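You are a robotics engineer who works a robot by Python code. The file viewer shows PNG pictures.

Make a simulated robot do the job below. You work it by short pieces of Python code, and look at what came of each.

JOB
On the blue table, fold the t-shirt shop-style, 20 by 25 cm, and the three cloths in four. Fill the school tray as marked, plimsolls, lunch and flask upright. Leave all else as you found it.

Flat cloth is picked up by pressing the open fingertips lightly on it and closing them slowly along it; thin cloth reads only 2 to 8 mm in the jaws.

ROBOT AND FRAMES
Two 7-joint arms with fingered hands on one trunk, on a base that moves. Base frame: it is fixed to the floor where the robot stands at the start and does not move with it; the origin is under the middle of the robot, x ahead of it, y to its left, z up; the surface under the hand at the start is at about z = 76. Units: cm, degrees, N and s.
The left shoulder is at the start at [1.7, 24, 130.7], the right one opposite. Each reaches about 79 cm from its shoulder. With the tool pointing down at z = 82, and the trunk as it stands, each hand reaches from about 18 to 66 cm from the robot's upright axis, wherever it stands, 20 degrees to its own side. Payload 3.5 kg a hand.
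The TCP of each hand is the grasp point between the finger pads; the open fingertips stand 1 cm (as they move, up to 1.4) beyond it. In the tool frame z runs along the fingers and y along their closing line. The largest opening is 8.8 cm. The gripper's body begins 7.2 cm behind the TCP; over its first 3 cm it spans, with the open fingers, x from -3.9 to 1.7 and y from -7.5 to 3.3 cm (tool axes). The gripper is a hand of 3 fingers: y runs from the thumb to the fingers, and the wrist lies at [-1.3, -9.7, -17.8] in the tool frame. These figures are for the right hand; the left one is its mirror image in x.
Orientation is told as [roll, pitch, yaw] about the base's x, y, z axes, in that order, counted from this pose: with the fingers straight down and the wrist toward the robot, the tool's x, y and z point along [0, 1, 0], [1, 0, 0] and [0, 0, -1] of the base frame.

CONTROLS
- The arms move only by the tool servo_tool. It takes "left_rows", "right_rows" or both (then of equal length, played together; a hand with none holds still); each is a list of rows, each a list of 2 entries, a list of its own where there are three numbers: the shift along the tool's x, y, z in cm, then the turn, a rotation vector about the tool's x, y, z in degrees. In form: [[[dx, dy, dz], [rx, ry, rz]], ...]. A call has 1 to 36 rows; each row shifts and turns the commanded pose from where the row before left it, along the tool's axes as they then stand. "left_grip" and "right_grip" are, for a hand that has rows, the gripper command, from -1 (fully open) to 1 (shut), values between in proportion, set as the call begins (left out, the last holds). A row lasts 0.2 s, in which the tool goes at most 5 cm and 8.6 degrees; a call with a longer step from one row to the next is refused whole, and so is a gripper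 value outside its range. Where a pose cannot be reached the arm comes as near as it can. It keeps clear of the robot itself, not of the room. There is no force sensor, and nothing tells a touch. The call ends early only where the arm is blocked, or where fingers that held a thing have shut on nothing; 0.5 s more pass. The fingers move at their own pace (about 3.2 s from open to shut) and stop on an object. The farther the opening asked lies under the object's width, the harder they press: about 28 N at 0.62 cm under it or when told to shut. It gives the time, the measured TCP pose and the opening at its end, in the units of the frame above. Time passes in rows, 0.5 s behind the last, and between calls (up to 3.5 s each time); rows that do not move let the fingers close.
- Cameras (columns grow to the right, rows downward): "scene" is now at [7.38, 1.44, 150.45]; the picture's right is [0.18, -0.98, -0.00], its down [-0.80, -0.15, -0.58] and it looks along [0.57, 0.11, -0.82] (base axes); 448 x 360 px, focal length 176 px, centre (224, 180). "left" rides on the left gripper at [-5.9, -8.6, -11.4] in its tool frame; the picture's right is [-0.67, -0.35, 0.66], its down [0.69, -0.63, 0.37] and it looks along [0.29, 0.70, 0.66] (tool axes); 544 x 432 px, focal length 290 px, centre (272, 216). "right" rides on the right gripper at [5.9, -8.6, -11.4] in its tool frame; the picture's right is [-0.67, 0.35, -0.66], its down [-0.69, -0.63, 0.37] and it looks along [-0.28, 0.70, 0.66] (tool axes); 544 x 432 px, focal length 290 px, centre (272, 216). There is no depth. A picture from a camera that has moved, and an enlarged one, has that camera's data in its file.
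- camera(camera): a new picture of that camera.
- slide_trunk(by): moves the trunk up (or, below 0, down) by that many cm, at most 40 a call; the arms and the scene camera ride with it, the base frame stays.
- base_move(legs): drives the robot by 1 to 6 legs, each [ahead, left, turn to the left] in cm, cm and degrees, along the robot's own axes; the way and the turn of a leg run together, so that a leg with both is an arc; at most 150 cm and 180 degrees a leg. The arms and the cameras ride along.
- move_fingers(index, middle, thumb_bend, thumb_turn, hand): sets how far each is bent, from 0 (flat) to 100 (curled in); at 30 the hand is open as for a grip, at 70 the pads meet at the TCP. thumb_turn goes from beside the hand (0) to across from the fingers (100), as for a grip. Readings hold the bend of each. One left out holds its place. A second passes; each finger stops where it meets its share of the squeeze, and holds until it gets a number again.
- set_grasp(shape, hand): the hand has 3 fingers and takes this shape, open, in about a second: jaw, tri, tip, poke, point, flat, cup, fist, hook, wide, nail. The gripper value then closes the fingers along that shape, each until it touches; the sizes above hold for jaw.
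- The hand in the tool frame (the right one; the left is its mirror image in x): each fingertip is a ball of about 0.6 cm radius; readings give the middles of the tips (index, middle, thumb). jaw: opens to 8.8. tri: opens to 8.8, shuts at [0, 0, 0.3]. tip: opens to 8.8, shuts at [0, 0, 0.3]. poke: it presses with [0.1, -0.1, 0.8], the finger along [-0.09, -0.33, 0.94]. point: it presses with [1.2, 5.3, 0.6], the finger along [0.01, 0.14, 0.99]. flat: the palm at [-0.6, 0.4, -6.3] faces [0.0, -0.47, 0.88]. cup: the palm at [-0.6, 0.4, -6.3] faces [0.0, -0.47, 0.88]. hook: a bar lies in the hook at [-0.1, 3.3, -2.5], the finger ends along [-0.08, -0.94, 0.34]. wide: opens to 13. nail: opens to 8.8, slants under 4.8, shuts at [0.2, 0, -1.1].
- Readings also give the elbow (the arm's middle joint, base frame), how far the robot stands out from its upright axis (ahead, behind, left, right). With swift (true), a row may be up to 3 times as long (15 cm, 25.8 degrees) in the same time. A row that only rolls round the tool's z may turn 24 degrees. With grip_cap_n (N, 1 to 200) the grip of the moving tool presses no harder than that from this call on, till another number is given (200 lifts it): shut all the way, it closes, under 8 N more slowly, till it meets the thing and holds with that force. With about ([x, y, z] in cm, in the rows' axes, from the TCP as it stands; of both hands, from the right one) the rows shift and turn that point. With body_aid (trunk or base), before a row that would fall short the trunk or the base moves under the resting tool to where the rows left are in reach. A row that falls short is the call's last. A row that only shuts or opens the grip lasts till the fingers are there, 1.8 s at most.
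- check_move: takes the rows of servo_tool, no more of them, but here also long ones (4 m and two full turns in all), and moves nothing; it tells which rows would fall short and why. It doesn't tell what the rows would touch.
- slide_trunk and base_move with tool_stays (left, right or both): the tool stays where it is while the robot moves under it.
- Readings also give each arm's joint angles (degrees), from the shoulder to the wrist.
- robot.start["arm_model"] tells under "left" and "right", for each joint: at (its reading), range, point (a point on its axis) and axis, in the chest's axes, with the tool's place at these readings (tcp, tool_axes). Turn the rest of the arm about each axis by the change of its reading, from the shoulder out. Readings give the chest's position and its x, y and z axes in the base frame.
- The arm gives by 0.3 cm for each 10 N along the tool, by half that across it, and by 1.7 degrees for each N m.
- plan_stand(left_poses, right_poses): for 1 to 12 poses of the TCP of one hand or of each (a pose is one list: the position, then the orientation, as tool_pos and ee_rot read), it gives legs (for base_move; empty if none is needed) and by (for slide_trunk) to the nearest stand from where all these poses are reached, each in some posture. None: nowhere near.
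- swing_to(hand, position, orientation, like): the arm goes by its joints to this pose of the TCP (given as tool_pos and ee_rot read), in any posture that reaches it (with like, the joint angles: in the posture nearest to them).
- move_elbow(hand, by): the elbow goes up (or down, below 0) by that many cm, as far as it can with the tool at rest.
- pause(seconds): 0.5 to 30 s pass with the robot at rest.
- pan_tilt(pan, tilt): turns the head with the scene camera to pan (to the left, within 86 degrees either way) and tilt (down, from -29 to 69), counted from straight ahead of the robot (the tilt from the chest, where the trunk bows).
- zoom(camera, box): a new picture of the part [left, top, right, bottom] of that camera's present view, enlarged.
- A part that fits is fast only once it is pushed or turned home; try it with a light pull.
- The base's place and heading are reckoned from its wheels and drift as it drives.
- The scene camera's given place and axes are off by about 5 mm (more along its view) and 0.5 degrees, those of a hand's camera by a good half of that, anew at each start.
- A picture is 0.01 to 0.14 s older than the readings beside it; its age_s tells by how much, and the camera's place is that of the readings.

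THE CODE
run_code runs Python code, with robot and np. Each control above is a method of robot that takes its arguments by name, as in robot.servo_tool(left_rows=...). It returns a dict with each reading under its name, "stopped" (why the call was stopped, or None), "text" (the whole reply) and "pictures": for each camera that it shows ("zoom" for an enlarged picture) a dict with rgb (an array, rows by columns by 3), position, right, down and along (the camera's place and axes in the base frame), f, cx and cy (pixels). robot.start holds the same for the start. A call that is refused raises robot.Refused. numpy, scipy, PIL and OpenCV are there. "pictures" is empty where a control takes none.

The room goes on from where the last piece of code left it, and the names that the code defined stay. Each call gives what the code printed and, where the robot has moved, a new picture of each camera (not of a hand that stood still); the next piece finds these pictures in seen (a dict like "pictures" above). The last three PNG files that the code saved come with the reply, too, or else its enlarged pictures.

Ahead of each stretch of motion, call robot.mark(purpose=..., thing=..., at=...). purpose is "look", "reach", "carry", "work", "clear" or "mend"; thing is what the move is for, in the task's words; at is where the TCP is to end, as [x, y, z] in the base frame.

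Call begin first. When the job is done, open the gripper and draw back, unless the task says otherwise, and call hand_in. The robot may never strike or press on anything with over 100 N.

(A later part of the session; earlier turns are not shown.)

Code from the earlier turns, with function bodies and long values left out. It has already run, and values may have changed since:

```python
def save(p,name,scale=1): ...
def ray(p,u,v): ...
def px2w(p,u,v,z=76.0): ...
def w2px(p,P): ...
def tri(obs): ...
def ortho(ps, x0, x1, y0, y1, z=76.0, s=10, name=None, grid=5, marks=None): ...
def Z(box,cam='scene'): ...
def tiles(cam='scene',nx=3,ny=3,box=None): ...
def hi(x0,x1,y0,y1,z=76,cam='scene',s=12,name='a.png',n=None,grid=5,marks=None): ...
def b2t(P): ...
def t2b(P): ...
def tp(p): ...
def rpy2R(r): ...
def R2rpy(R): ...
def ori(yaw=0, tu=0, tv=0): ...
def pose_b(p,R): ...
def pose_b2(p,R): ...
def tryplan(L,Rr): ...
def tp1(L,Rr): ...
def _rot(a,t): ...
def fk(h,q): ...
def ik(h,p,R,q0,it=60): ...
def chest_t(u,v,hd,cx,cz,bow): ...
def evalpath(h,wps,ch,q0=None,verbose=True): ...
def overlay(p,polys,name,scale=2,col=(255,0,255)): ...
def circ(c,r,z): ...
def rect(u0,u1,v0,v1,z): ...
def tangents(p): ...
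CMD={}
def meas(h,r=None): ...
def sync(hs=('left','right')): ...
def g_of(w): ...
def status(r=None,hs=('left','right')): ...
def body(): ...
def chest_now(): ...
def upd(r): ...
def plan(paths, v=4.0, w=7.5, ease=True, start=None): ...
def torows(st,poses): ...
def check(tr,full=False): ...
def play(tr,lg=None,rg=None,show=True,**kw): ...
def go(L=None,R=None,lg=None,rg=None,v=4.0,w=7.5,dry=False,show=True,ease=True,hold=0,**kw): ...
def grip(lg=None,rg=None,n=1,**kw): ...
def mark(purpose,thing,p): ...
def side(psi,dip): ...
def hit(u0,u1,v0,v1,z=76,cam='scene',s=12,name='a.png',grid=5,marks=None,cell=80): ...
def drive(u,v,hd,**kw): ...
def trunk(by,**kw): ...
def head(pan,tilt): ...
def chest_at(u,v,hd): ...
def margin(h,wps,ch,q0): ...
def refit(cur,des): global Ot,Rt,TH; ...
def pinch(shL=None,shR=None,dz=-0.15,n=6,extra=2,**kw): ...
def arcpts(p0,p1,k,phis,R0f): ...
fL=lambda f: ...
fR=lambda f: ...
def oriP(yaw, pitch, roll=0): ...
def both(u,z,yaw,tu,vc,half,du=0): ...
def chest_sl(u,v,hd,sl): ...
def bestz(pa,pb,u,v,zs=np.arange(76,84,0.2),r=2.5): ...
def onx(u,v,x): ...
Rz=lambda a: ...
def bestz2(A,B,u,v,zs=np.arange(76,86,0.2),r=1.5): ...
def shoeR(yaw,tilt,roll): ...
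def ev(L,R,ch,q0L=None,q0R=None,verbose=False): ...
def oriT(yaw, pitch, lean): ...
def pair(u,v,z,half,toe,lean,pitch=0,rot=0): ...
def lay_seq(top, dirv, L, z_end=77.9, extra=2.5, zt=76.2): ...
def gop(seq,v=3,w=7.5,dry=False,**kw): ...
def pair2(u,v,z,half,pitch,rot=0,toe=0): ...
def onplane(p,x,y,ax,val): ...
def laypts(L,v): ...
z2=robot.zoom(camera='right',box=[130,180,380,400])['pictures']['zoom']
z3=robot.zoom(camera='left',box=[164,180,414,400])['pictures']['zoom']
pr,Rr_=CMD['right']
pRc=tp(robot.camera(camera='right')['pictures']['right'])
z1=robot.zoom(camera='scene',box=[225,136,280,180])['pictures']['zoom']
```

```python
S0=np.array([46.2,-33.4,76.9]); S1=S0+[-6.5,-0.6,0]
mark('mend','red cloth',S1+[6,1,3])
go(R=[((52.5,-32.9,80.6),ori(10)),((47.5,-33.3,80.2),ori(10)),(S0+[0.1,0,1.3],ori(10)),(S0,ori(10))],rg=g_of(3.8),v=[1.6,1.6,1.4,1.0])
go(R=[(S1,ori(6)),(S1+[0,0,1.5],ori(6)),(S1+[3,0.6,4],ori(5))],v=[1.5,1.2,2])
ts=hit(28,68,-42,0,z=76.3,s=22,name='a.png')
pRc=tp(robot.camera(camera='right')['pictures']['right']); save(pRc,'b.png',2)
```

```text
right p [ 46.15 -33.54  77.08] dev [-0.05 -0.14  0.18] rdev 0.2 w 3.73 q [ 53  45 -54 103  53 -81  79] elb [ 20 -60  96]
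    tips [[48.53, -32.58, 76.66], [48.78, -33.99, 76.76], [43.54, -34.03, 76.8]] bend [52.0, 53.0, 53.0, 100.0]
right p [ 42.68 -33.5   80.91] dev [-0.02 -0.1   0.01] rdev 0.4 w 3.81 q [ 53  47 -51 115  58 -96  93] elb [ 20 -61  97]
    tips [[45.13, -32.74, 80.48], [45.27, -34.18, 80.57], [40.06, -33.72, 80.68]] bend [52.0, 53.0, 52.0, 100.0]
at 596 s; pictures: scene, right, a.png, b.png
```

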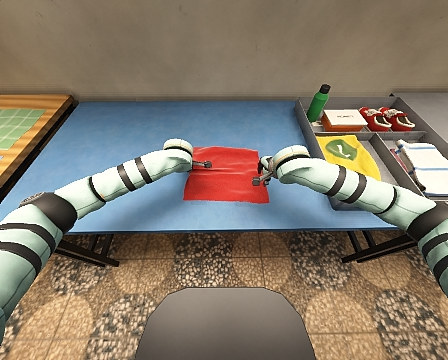

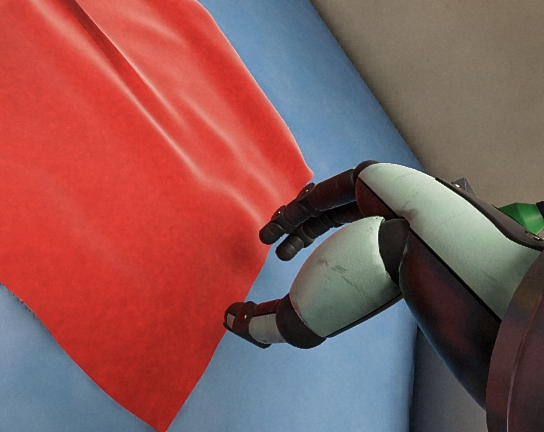

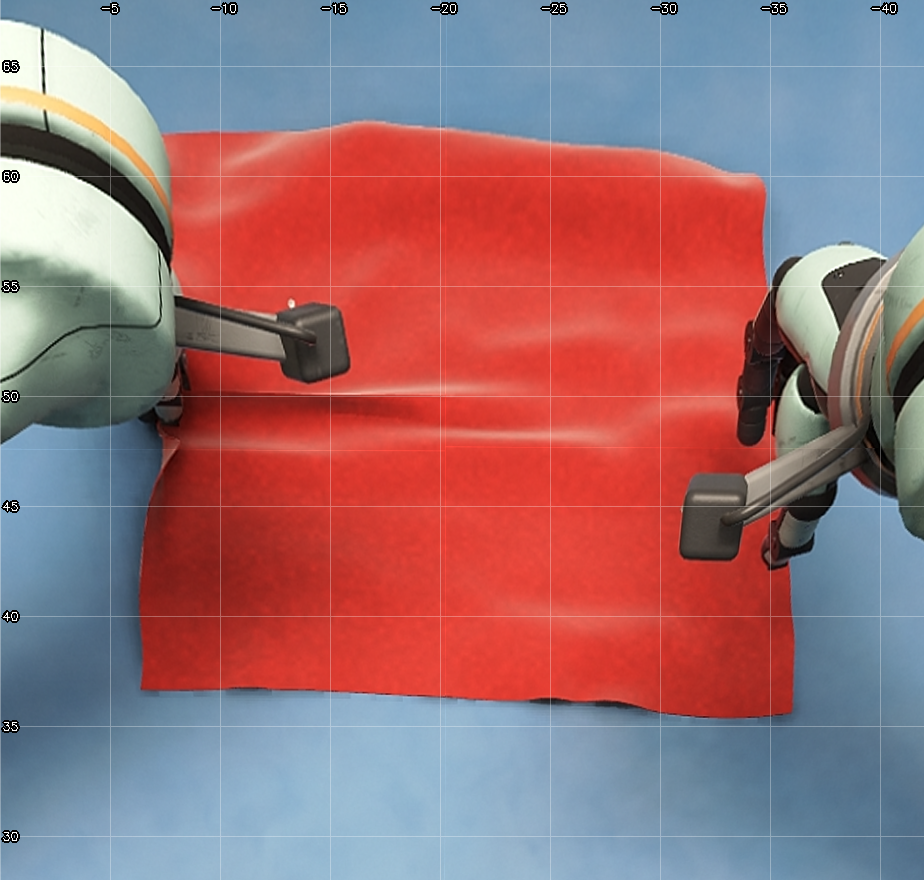

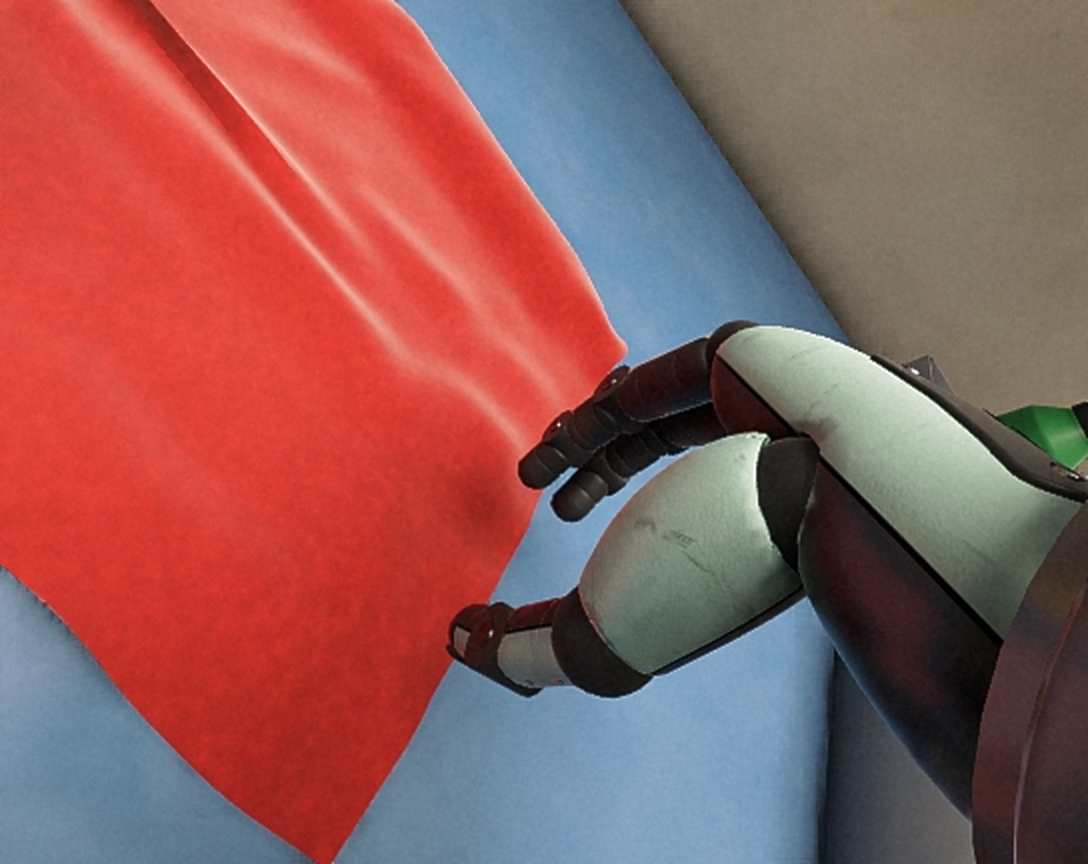

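```python
print(px2w(pRc,163,431,76.3))
MR=np.array([50.25,-32.7,76.82])
mark('reach','red cloth',MR)
go(R=[((48,-32.9,80.6),oriP(3,1)),(MR+[-0.1,0,1.8],oriP(2,1.5)),(MR,oriP(2,1.5))],v=[2.2,1.8,1.1])
pinch(None,0,dz=-0.08)
z2=robot.zoom(camera='right',box=[130,180,380,400])['pictures']['zoom']; save(z2,'a.png',1.6)
ts=hit(28,68,-42,0,z=76.3,s=22,name='b.png')
```

```text
[ 35.56854297 -35.5951835   76.3       ]
right p [ 50.25 -32.76  77.07] dev [ 0.   -0.06  0.25] rdev 0.3 w 3.81 q [ 56  38 -53  93  50 -83  84] elb [ 22 -57  96]
    tips [[52.75, -32.14, 76.7], [52.8, -33.58, 76.79], [47.68, -32.91, 76.85]] bend [52.0, 53.0, 52.0, 100.0]
right p [ 50.26 -32.71  76.92] dev [ 0.01 -0.01  0.18] rdev 0.2 w 0.0 q [ 56  38 -53  93  50 -83  84] elb [ 22 -57  96]
    tips [[49.67, -32.27, 76.81], [50.11, -33.63, 76.71], [50.19, -32.93, 76.86]] bend [73.0, 73.0, 74.0, 100.0]
at 601 s; pictures: scene, right, a.png, b.png
```

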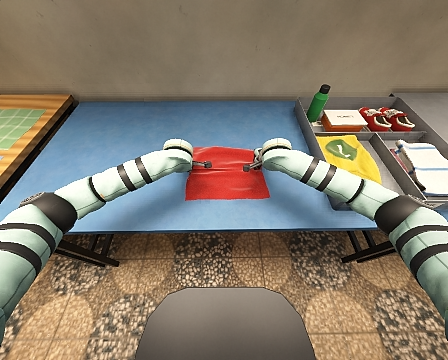

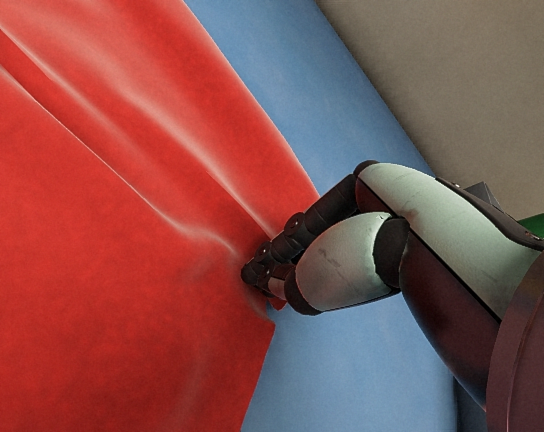

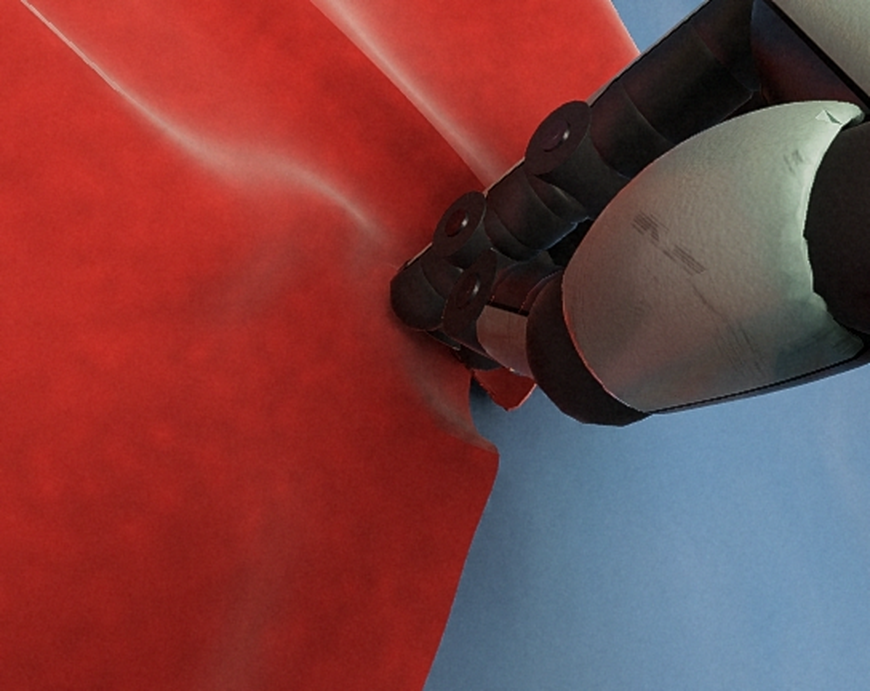

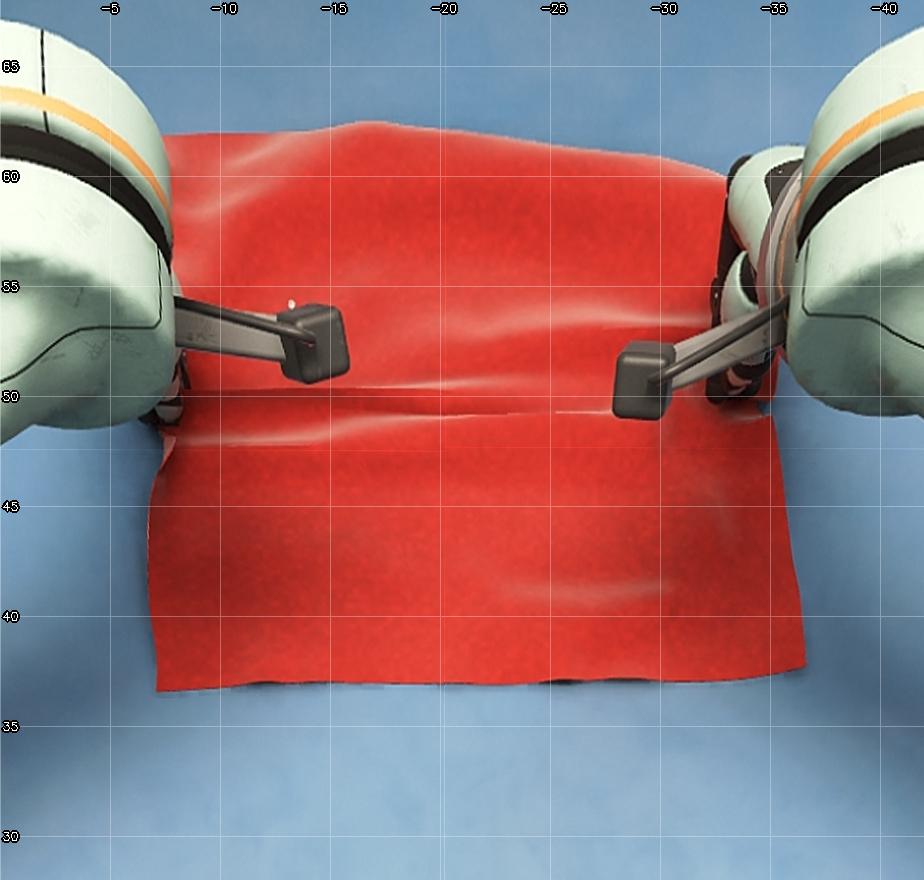

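```python
pl,Rl=CMD['left']; pr,Rr_=CMD['right']
mark('work','red cloth',pr+[0,0,16])
go(L=[(pl+[0.2,0,3.5],ori(8))],R=[(pr+[0,0,3.5],Rr_)],v=1.2)
z2=robot.zoom(camera='right',box=[130,180,380,400])['pictures']['zoom']; save(z2,'a.png',1.6)
z3=robot.zoom(camera='left',box=[164,180,414,400])['pictures']['zoom']; save(z3,'b.png',1.6)
z1=robot.zoom(camera='scene',box=[170,130,290,210])['pictures']['zoom']; save(z1,'c.png',2.2)
```

```text
left p [49.57 -7.68 80.29] dev [ 0.07 -0.08  0.04] rdev 0.4 w 0.0 q [ 60  40 -54  98  58 -98 101] elb [23 16 98]
    tips [[50.02, -8.22, 79.88], [49.15, -6.85, 80.06], [49.28, -7.83, 80.01]] bend [68.0, 73.0, 70.0, 100.0]
right p [ 50.23 -32.75  80.2 ] dev [-0.02 -0.05 -0.04] rdev 0.2 w 0.0 q [ 59  41 -52  97  55 -88  86] elb [ 23 -58  97]
    tips [[49.99, -32.21, 79.96], [50.25, -33.7, 79.97], [50.17, -32.99, 80.21]] bend [72.0, 72.0, 73.0, 100.0]
at 602 s; pictures: scene, right, left, a.png, b.png, c.png
```

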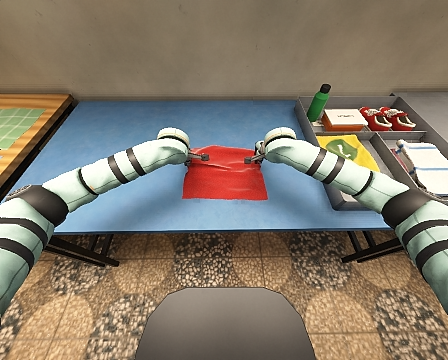

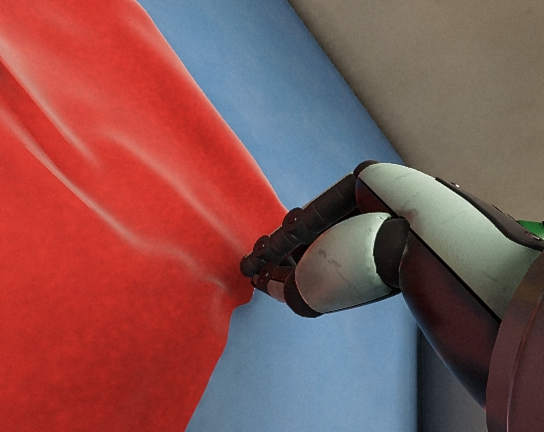

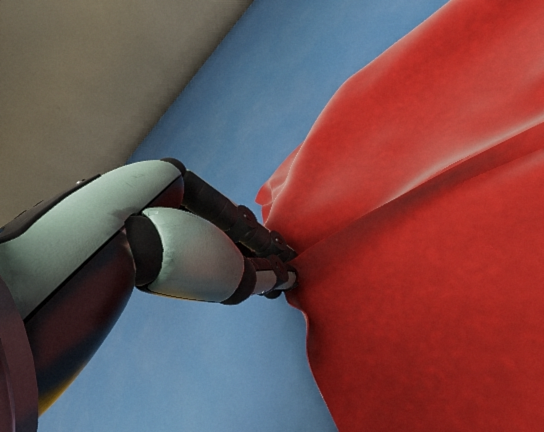

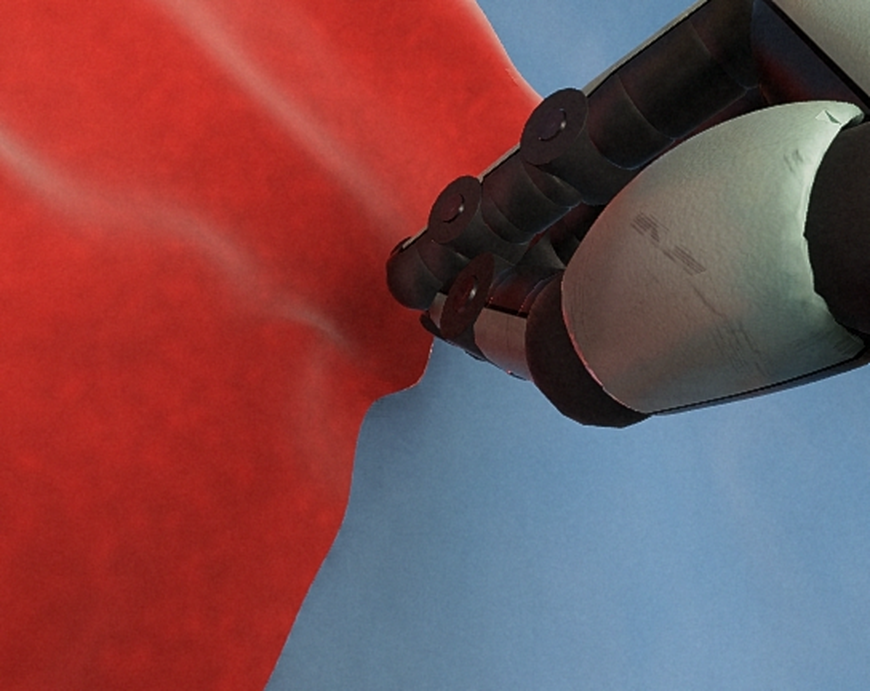

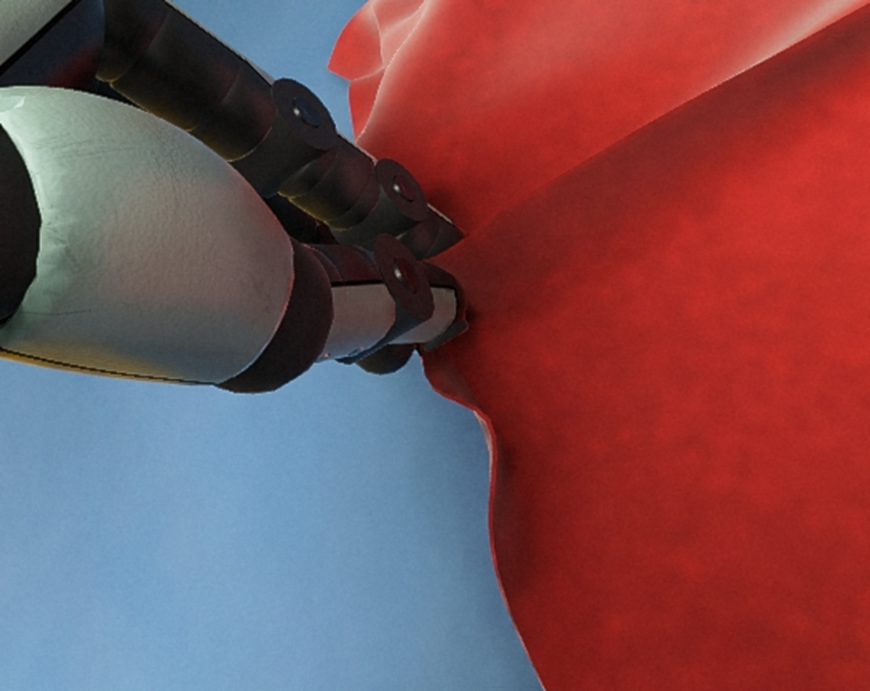

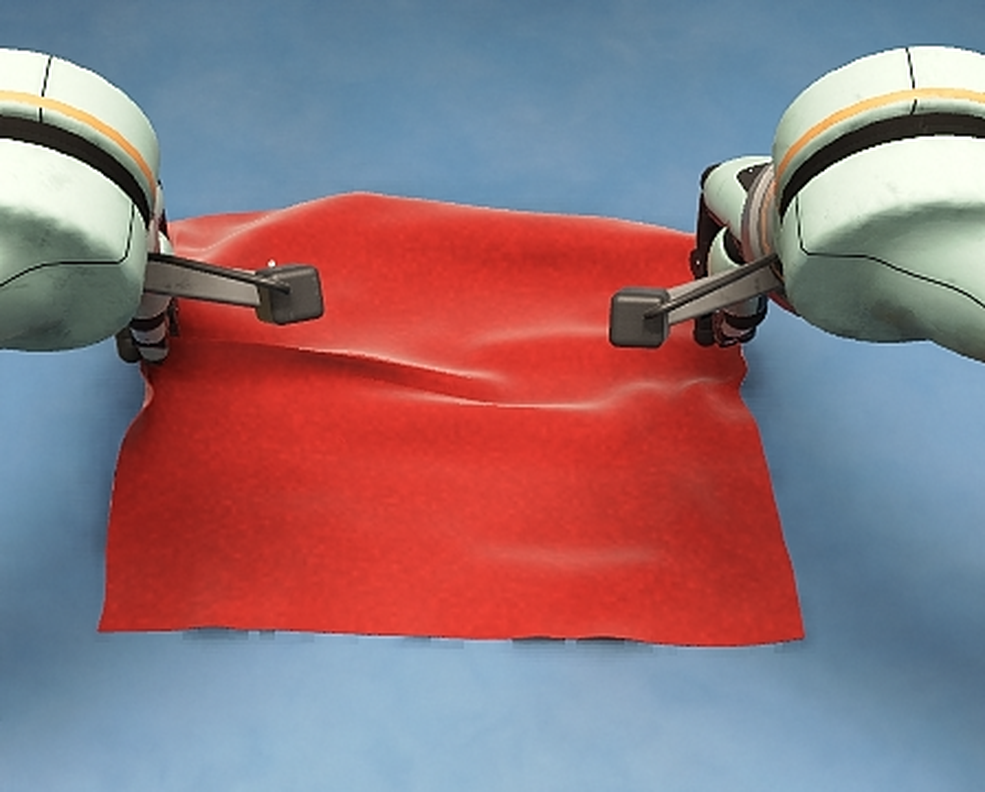

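```python
ts=hit(32,64,-40,-14,z=76.3,s=30,name='a.png',grid=2)
pRc=tp(robot.camera(camera='right')['pictures']['right'])
ortho(pRc,36,64,-40,-14,76.3,30,'b.png',2)
z2=robot.zoom(camera='right',box=[120,170,330,400])['pictures']['zoom']; save(z2,'c.png',2)
```

```text
at 602 s; pictures: a.png, b.png, c.png
```

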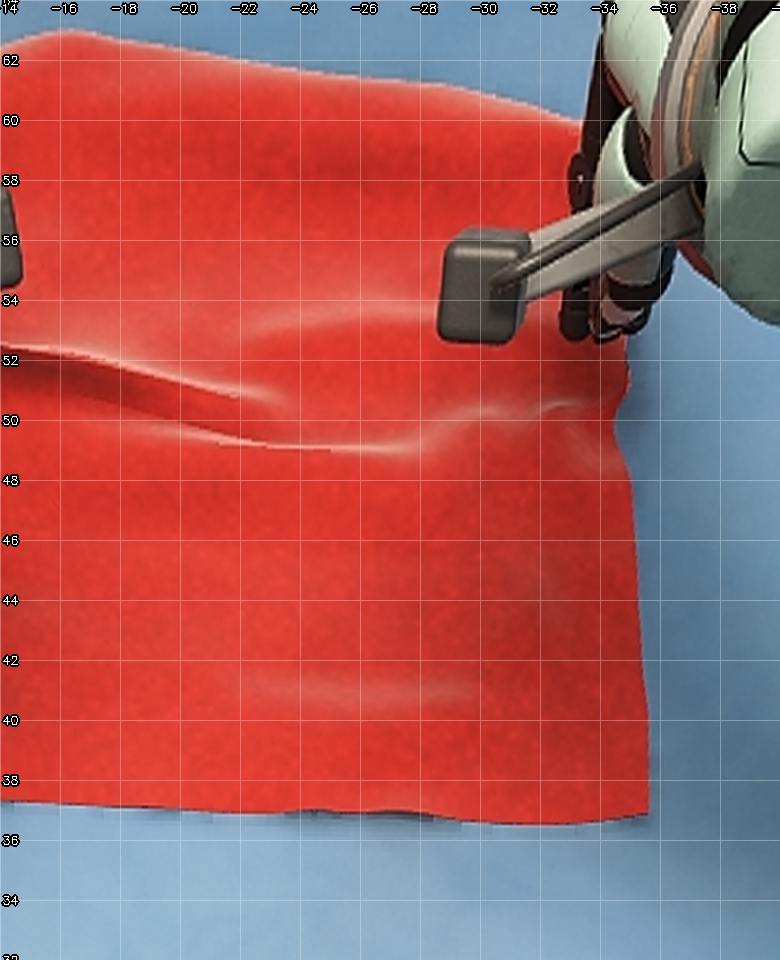

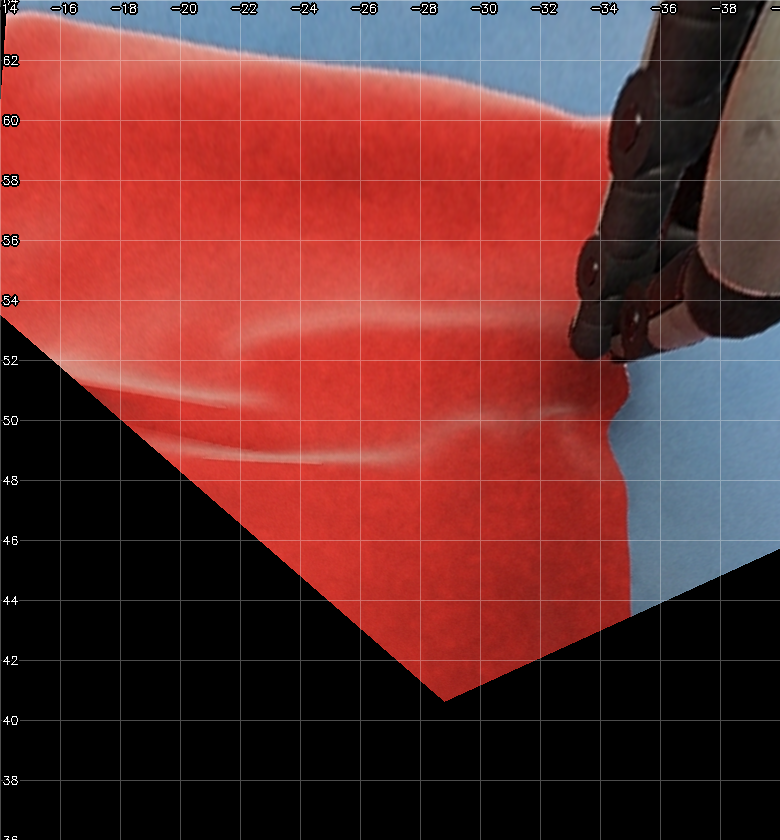

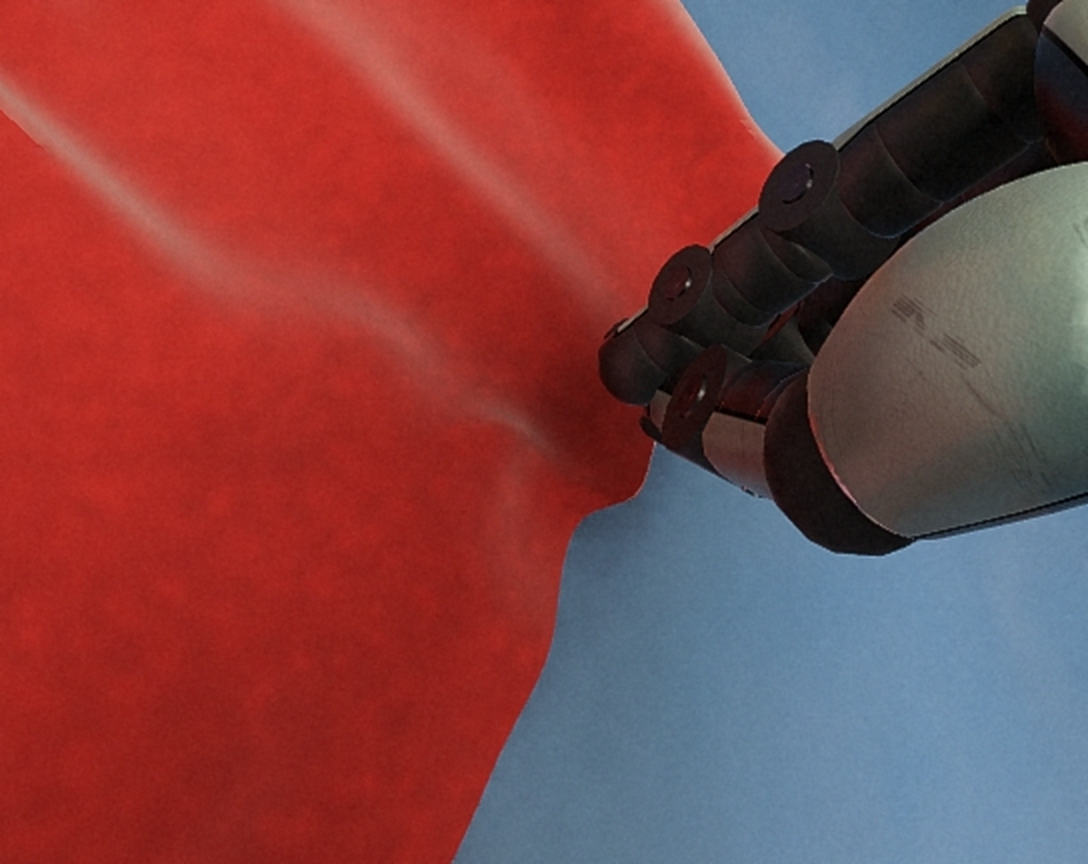

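```python
MR=np.array([50.85,-32.6,76.76])
mark('mend','red cloth',MR)
pr,Rr_=CMD['right']
tr=[(pr+(MR+[0,0,3.0]-pr)*f,oriP(2,1.5*(1-f))) for f in (0.15,0.3,0.5,0.7,0.85,1,1)]+[(MR+[0,0,h],ori(2)) for h in (2.4,1.6,0.8,0.3,0)]
play({'right':tr},rg=g_of(5.4))
play({'right':[(MR+[0,0,-0.03],ori(2))]*6},rg=g_of(1.5))
z2=robot.zoom(camera='right',box=[130,180,380,400])['pictures']['zoom']; save(z2,'a.png',1.8)
z1=robot.zoom(camera='scene',box=[230,140,290,205])['pictures']['zoom']; save(z1,'c.png',2.2)
```

```text
right p [ 50.9  -32.66  77.03] dev [ 0.05 -0.06  0.27] rdev 0.4 w 5.48 q [ 58  38 -53  91  52 -82  83] elb [ 23 -56  96]
    tips [[54.21, -31.99, 76.59], [54.3, -33.47, 76.77], [47.52, -32.77, 76.82]] bend [45.0, 45.0, 45.0, 100.0]
right p [ 50.93 -32.62  76.99] dev [ 0.08 -0.02  0.26] rdev 0.3 w 0.73 q [ 58  38 -53  90  52 -82  82] elb [ 23 -56  96]
    tips [[51.54, -32.13, 76.73], [51.74, -33.44, 76.69], [50.27, -32.66, 76.85]] bend [70.0, 69.0, 66.0, 100.0]
at 607 s; pictures: scene, right, a.png, c.png
```

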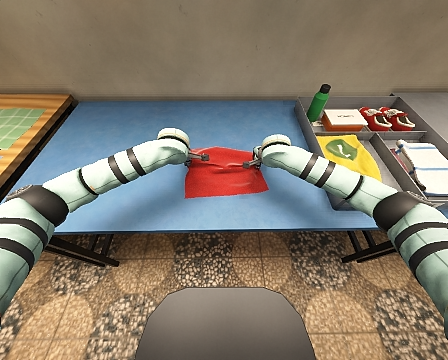

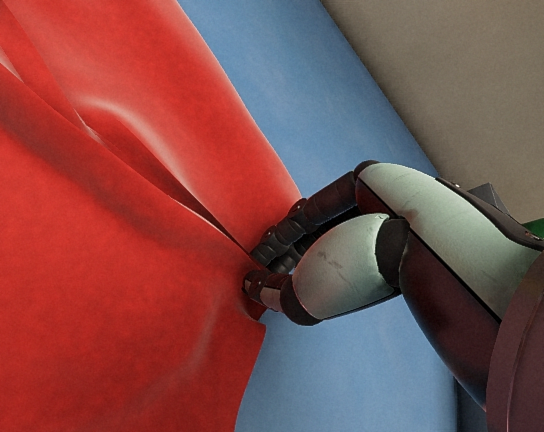

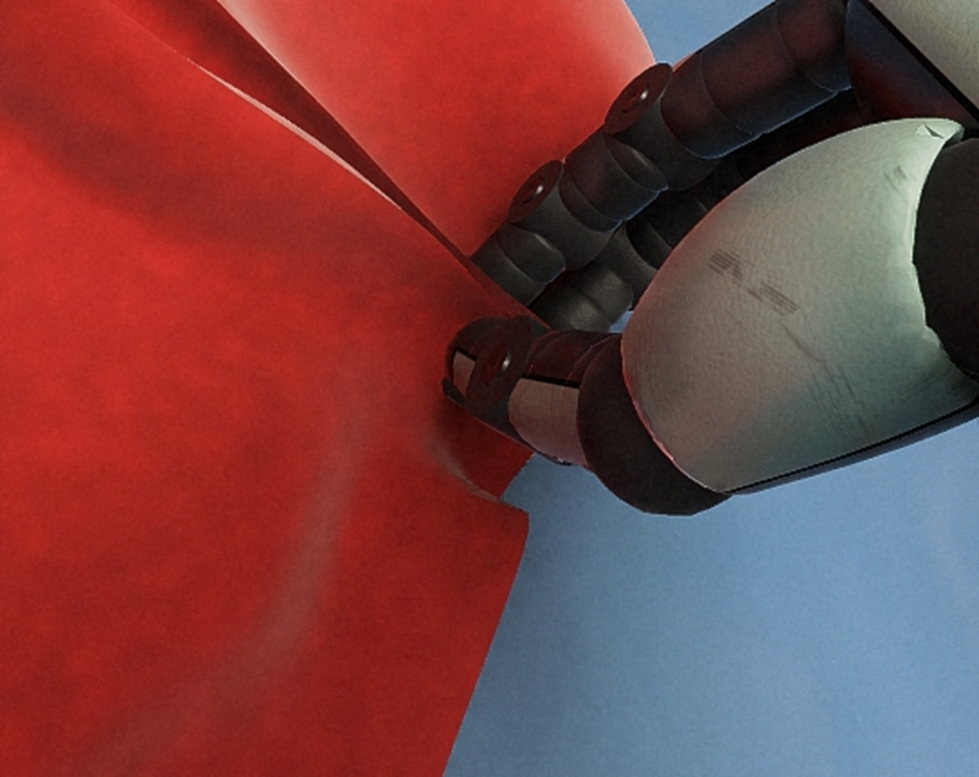

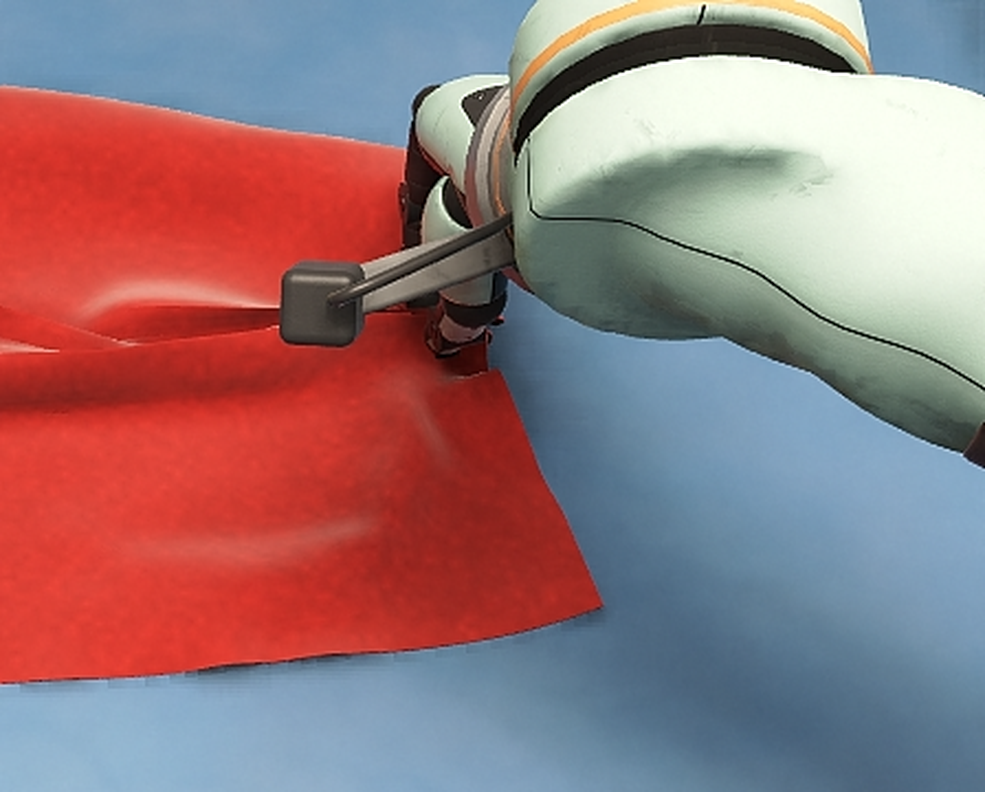

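```python
play({'right':[(MR+[0,0,0.05],ori(2))]*4},rg=1)
go(R=[(MR+[-0.3,0,3.5],ori(2))],v=1.2)
z2=robot.zoom(camera='right',box=[130,180,380,400])['pictures']['zoom']; save(z2,'a.png',1.8)
z1=robot.zoom(camera='scene',box=[170,130,290,210])['pictures']['zoom']; save(z1,'c.png',2.2)
```

```text
right p [ 50.9  -32.57  76.99] dev [0.05 0.03 0.18] rdev 0.4 w 0.35 q [ 58  38 -53  91  52 -82  83] elb [ 23 -56  96]
    tips [[51.42, -32.06, 76.67], [51.36, -33.38, 76.84], [50.45, -32.46, 76.93]] bend [70.0, 71.0, 68.0, 100.0]
right p [ 50.55 -32.7   80.26] dev [-0.  -0.1  0. ] rdev 0.2 w 0.3 q [ 59  40 -51  95  56 -88  84] elb [ 23 -57  97]
    tips [[51.04, -32.01, 79.99], [51.01, -33.51, 80.11], [50.1, -32.59, 80.2]] bend [70.0, 71.0, 68.0, 100.0]
at 610 s; pictures: scene, right, a.png, c.png
```

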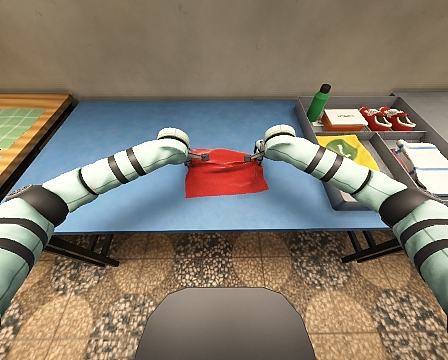

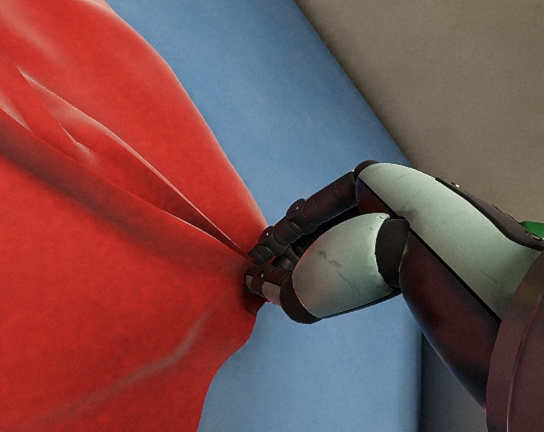

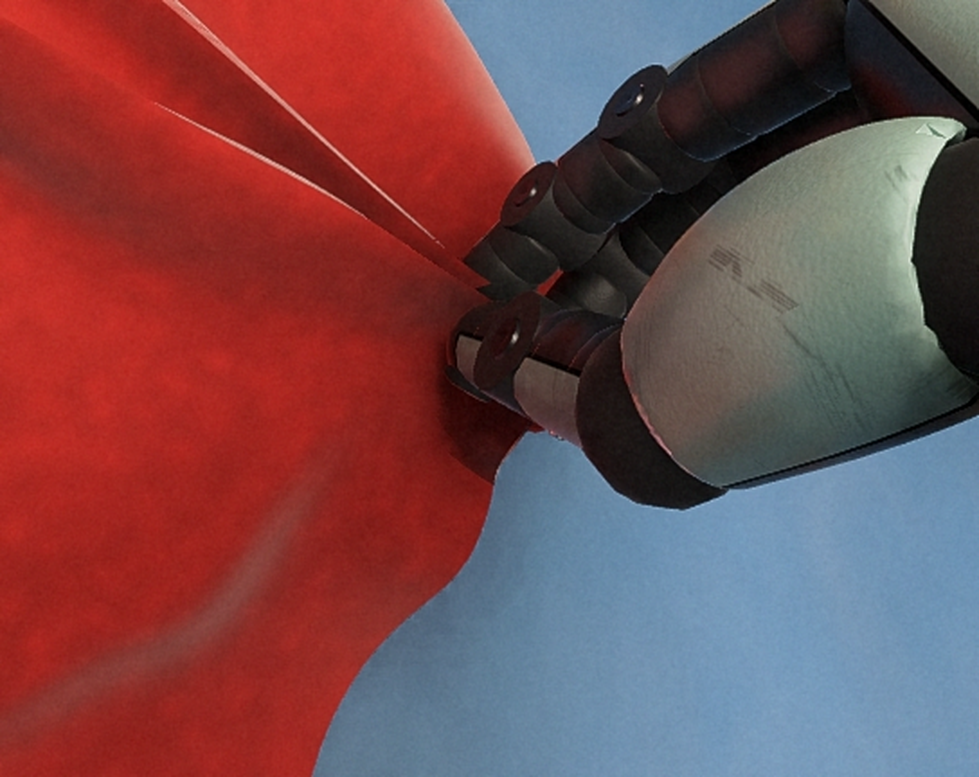

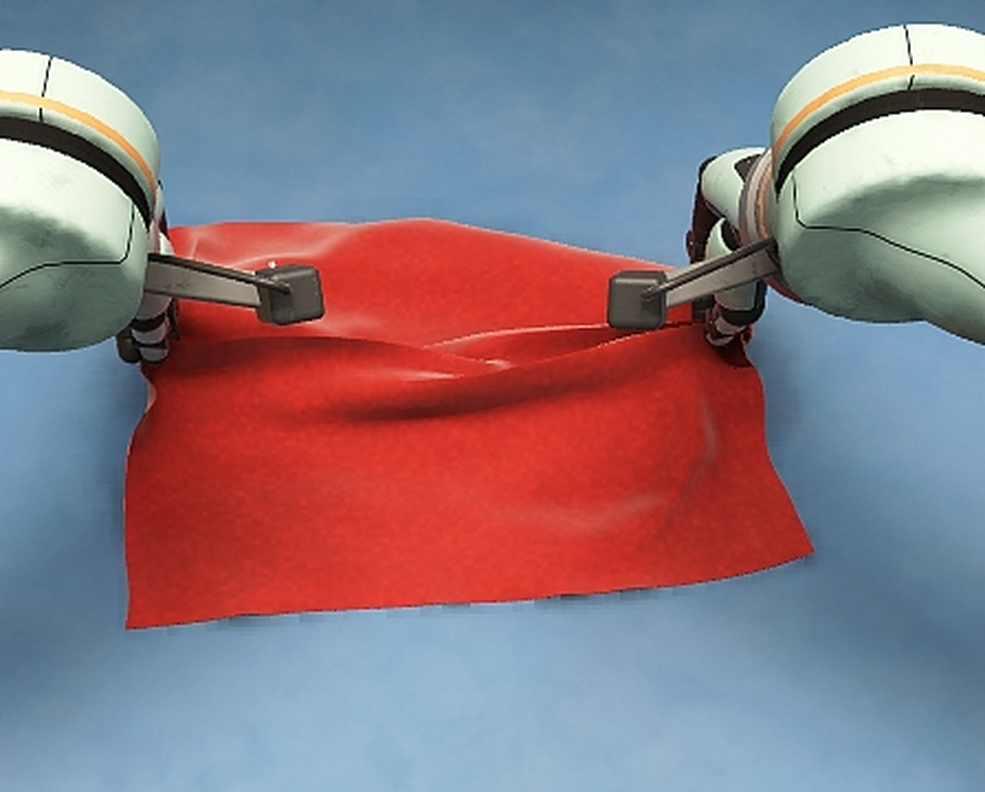

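```python
mark('work','red cloth',[51,-32.9,92])
go(L=[((50.2,-7.5,86),ori(4)),((51,-7.4,93),oriP(1,3))],R=[((50.7,-32.8,85.5),ori(1)),((51,-32.9,92),oriP(0,3))],v=2.2)
z1=robot.zoom(camera='scene',box=[160,100,300,200])['pictures']['zoom']; save(z1,'c.png',2.2)
pLc=tp(robot.camera(camera='left')['pictures']['left']); pRc=tp(robot.camera(camera='right')['pictures']['right'])
save(pLc,'a.png',1.8); save(pRc,'b.png',1.8)
```

```text
left p [50.99 -7.48 93.02] dev [-0.01 -0.08  0.02] rdev 0.2 w 0.0 q [  70   46  -47  103   73 -105   95] elb [ 25  17 104]
    tips [[51.39, -8.07, 92.63], [50.69, -6.6, 92.78], [50.71, -7.59, 92.72]] bend [67.0, 72.0, 70.0, 100.0]
right p [ 51.03 -32.9   92.02] dev [ 0.03 -0.    0.02] rdev 0.4 w 0.3 q [  69   44  -46  102   71 -104   92] elb [ 25 -58 103]
    tips [[51.55, -32.23, 91.78], [51.47, -33.73, 91.89], [50.58, -32.78, 91.94]] bend [70.0, 71.0, 68.0, 100.0]
at 612 s; pictures: scene, right, left, c.png, a.png, b.png
```

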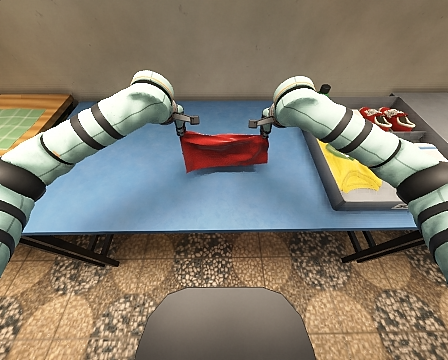

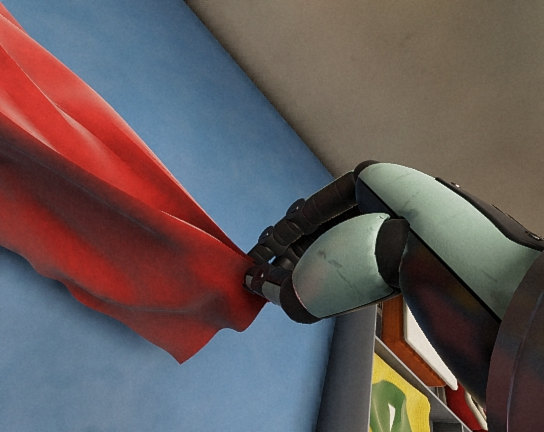

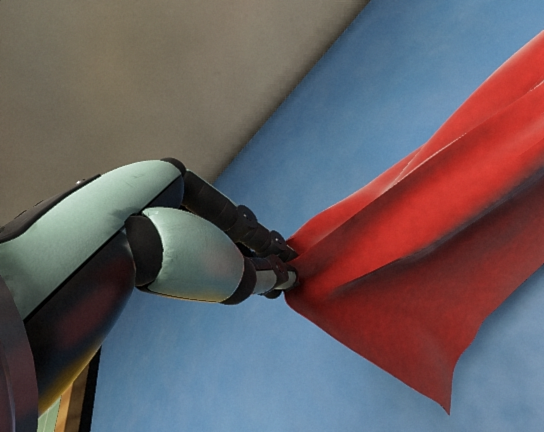

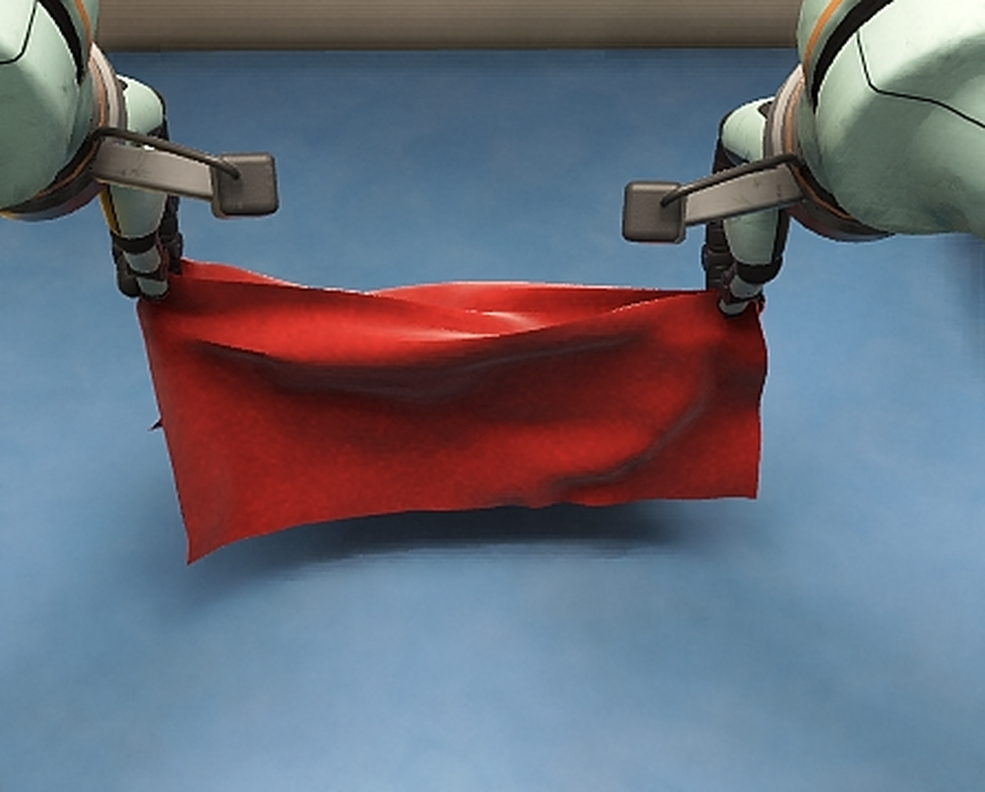

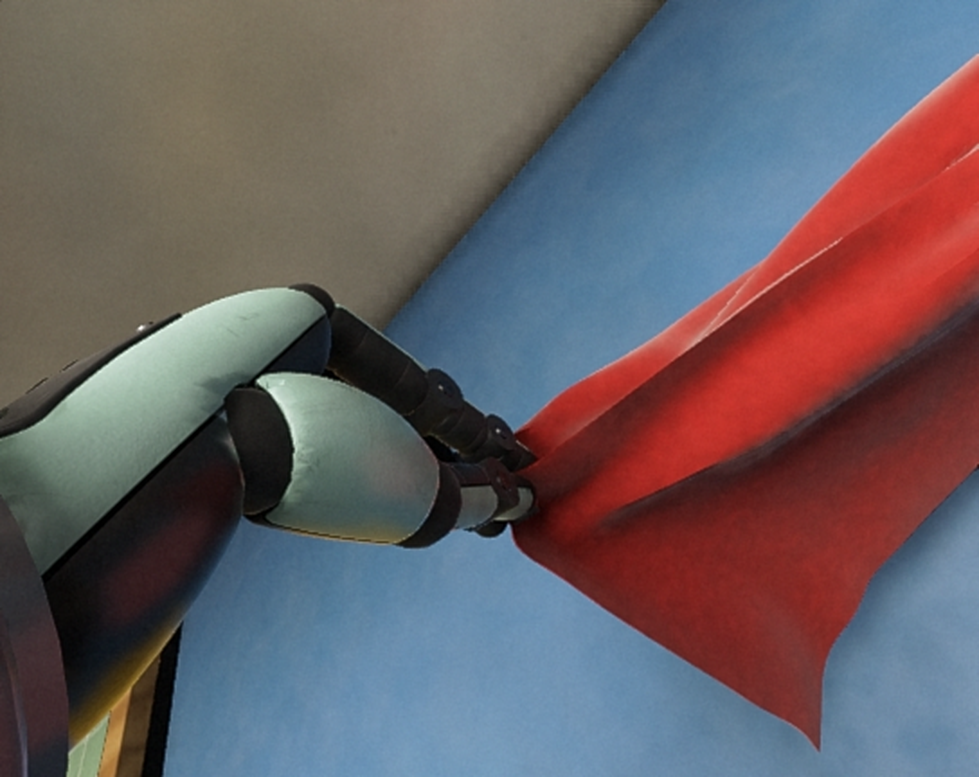

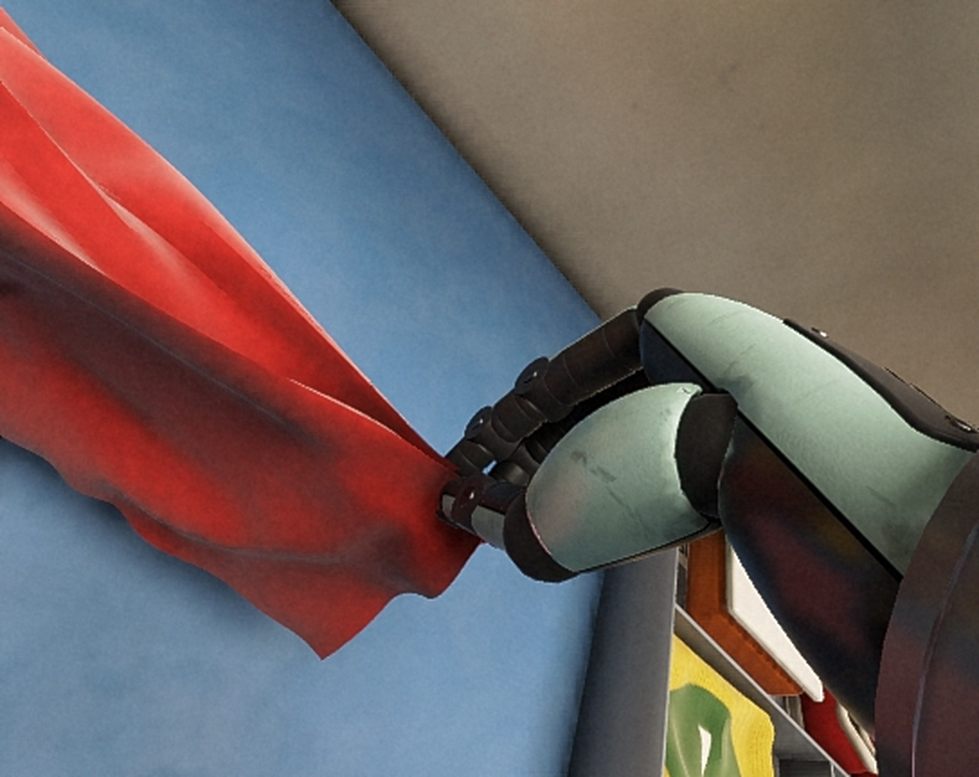

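```python
c=tp(z1)
print('D',tri([(c,189/2.2,564/2.2),(pLc,819/1.8,750/1.8)]))
print('C',tri([(c,756/2.2,497/2.2),(pRc,322/1.8,659/1.8)]))
for uu in (51,53,55): print('A?',onplane(c,152/2.2,428/2.2,0,uu))
z3=robot.zoom(camera='scene',box=[170,125,205,178])['pictures']['zoom']; save(z3,'a.png',2.2)
z4=robot.zoom(camera='scene',box=[245,125,285,178])['pictures']['zoom']; save(z4,'b.png',2.2)
```

```text
D (array([43.55760304, -8.03038906, 82.3428598 ]), [0.002510246437544857, 0.0025102464375428963])
C (array([ 48.33675214, -35.90126812,  81.32584206]), [0.11857911499600539, 0.11857911499602251])
A? [51.         -5.56452635 83.74091706]
A? [53.         -4.86868616 81.5567816 ]
A? [55.         -4.17284597 79.37264614]
at 613 s; pictures: a.png, b.png
```

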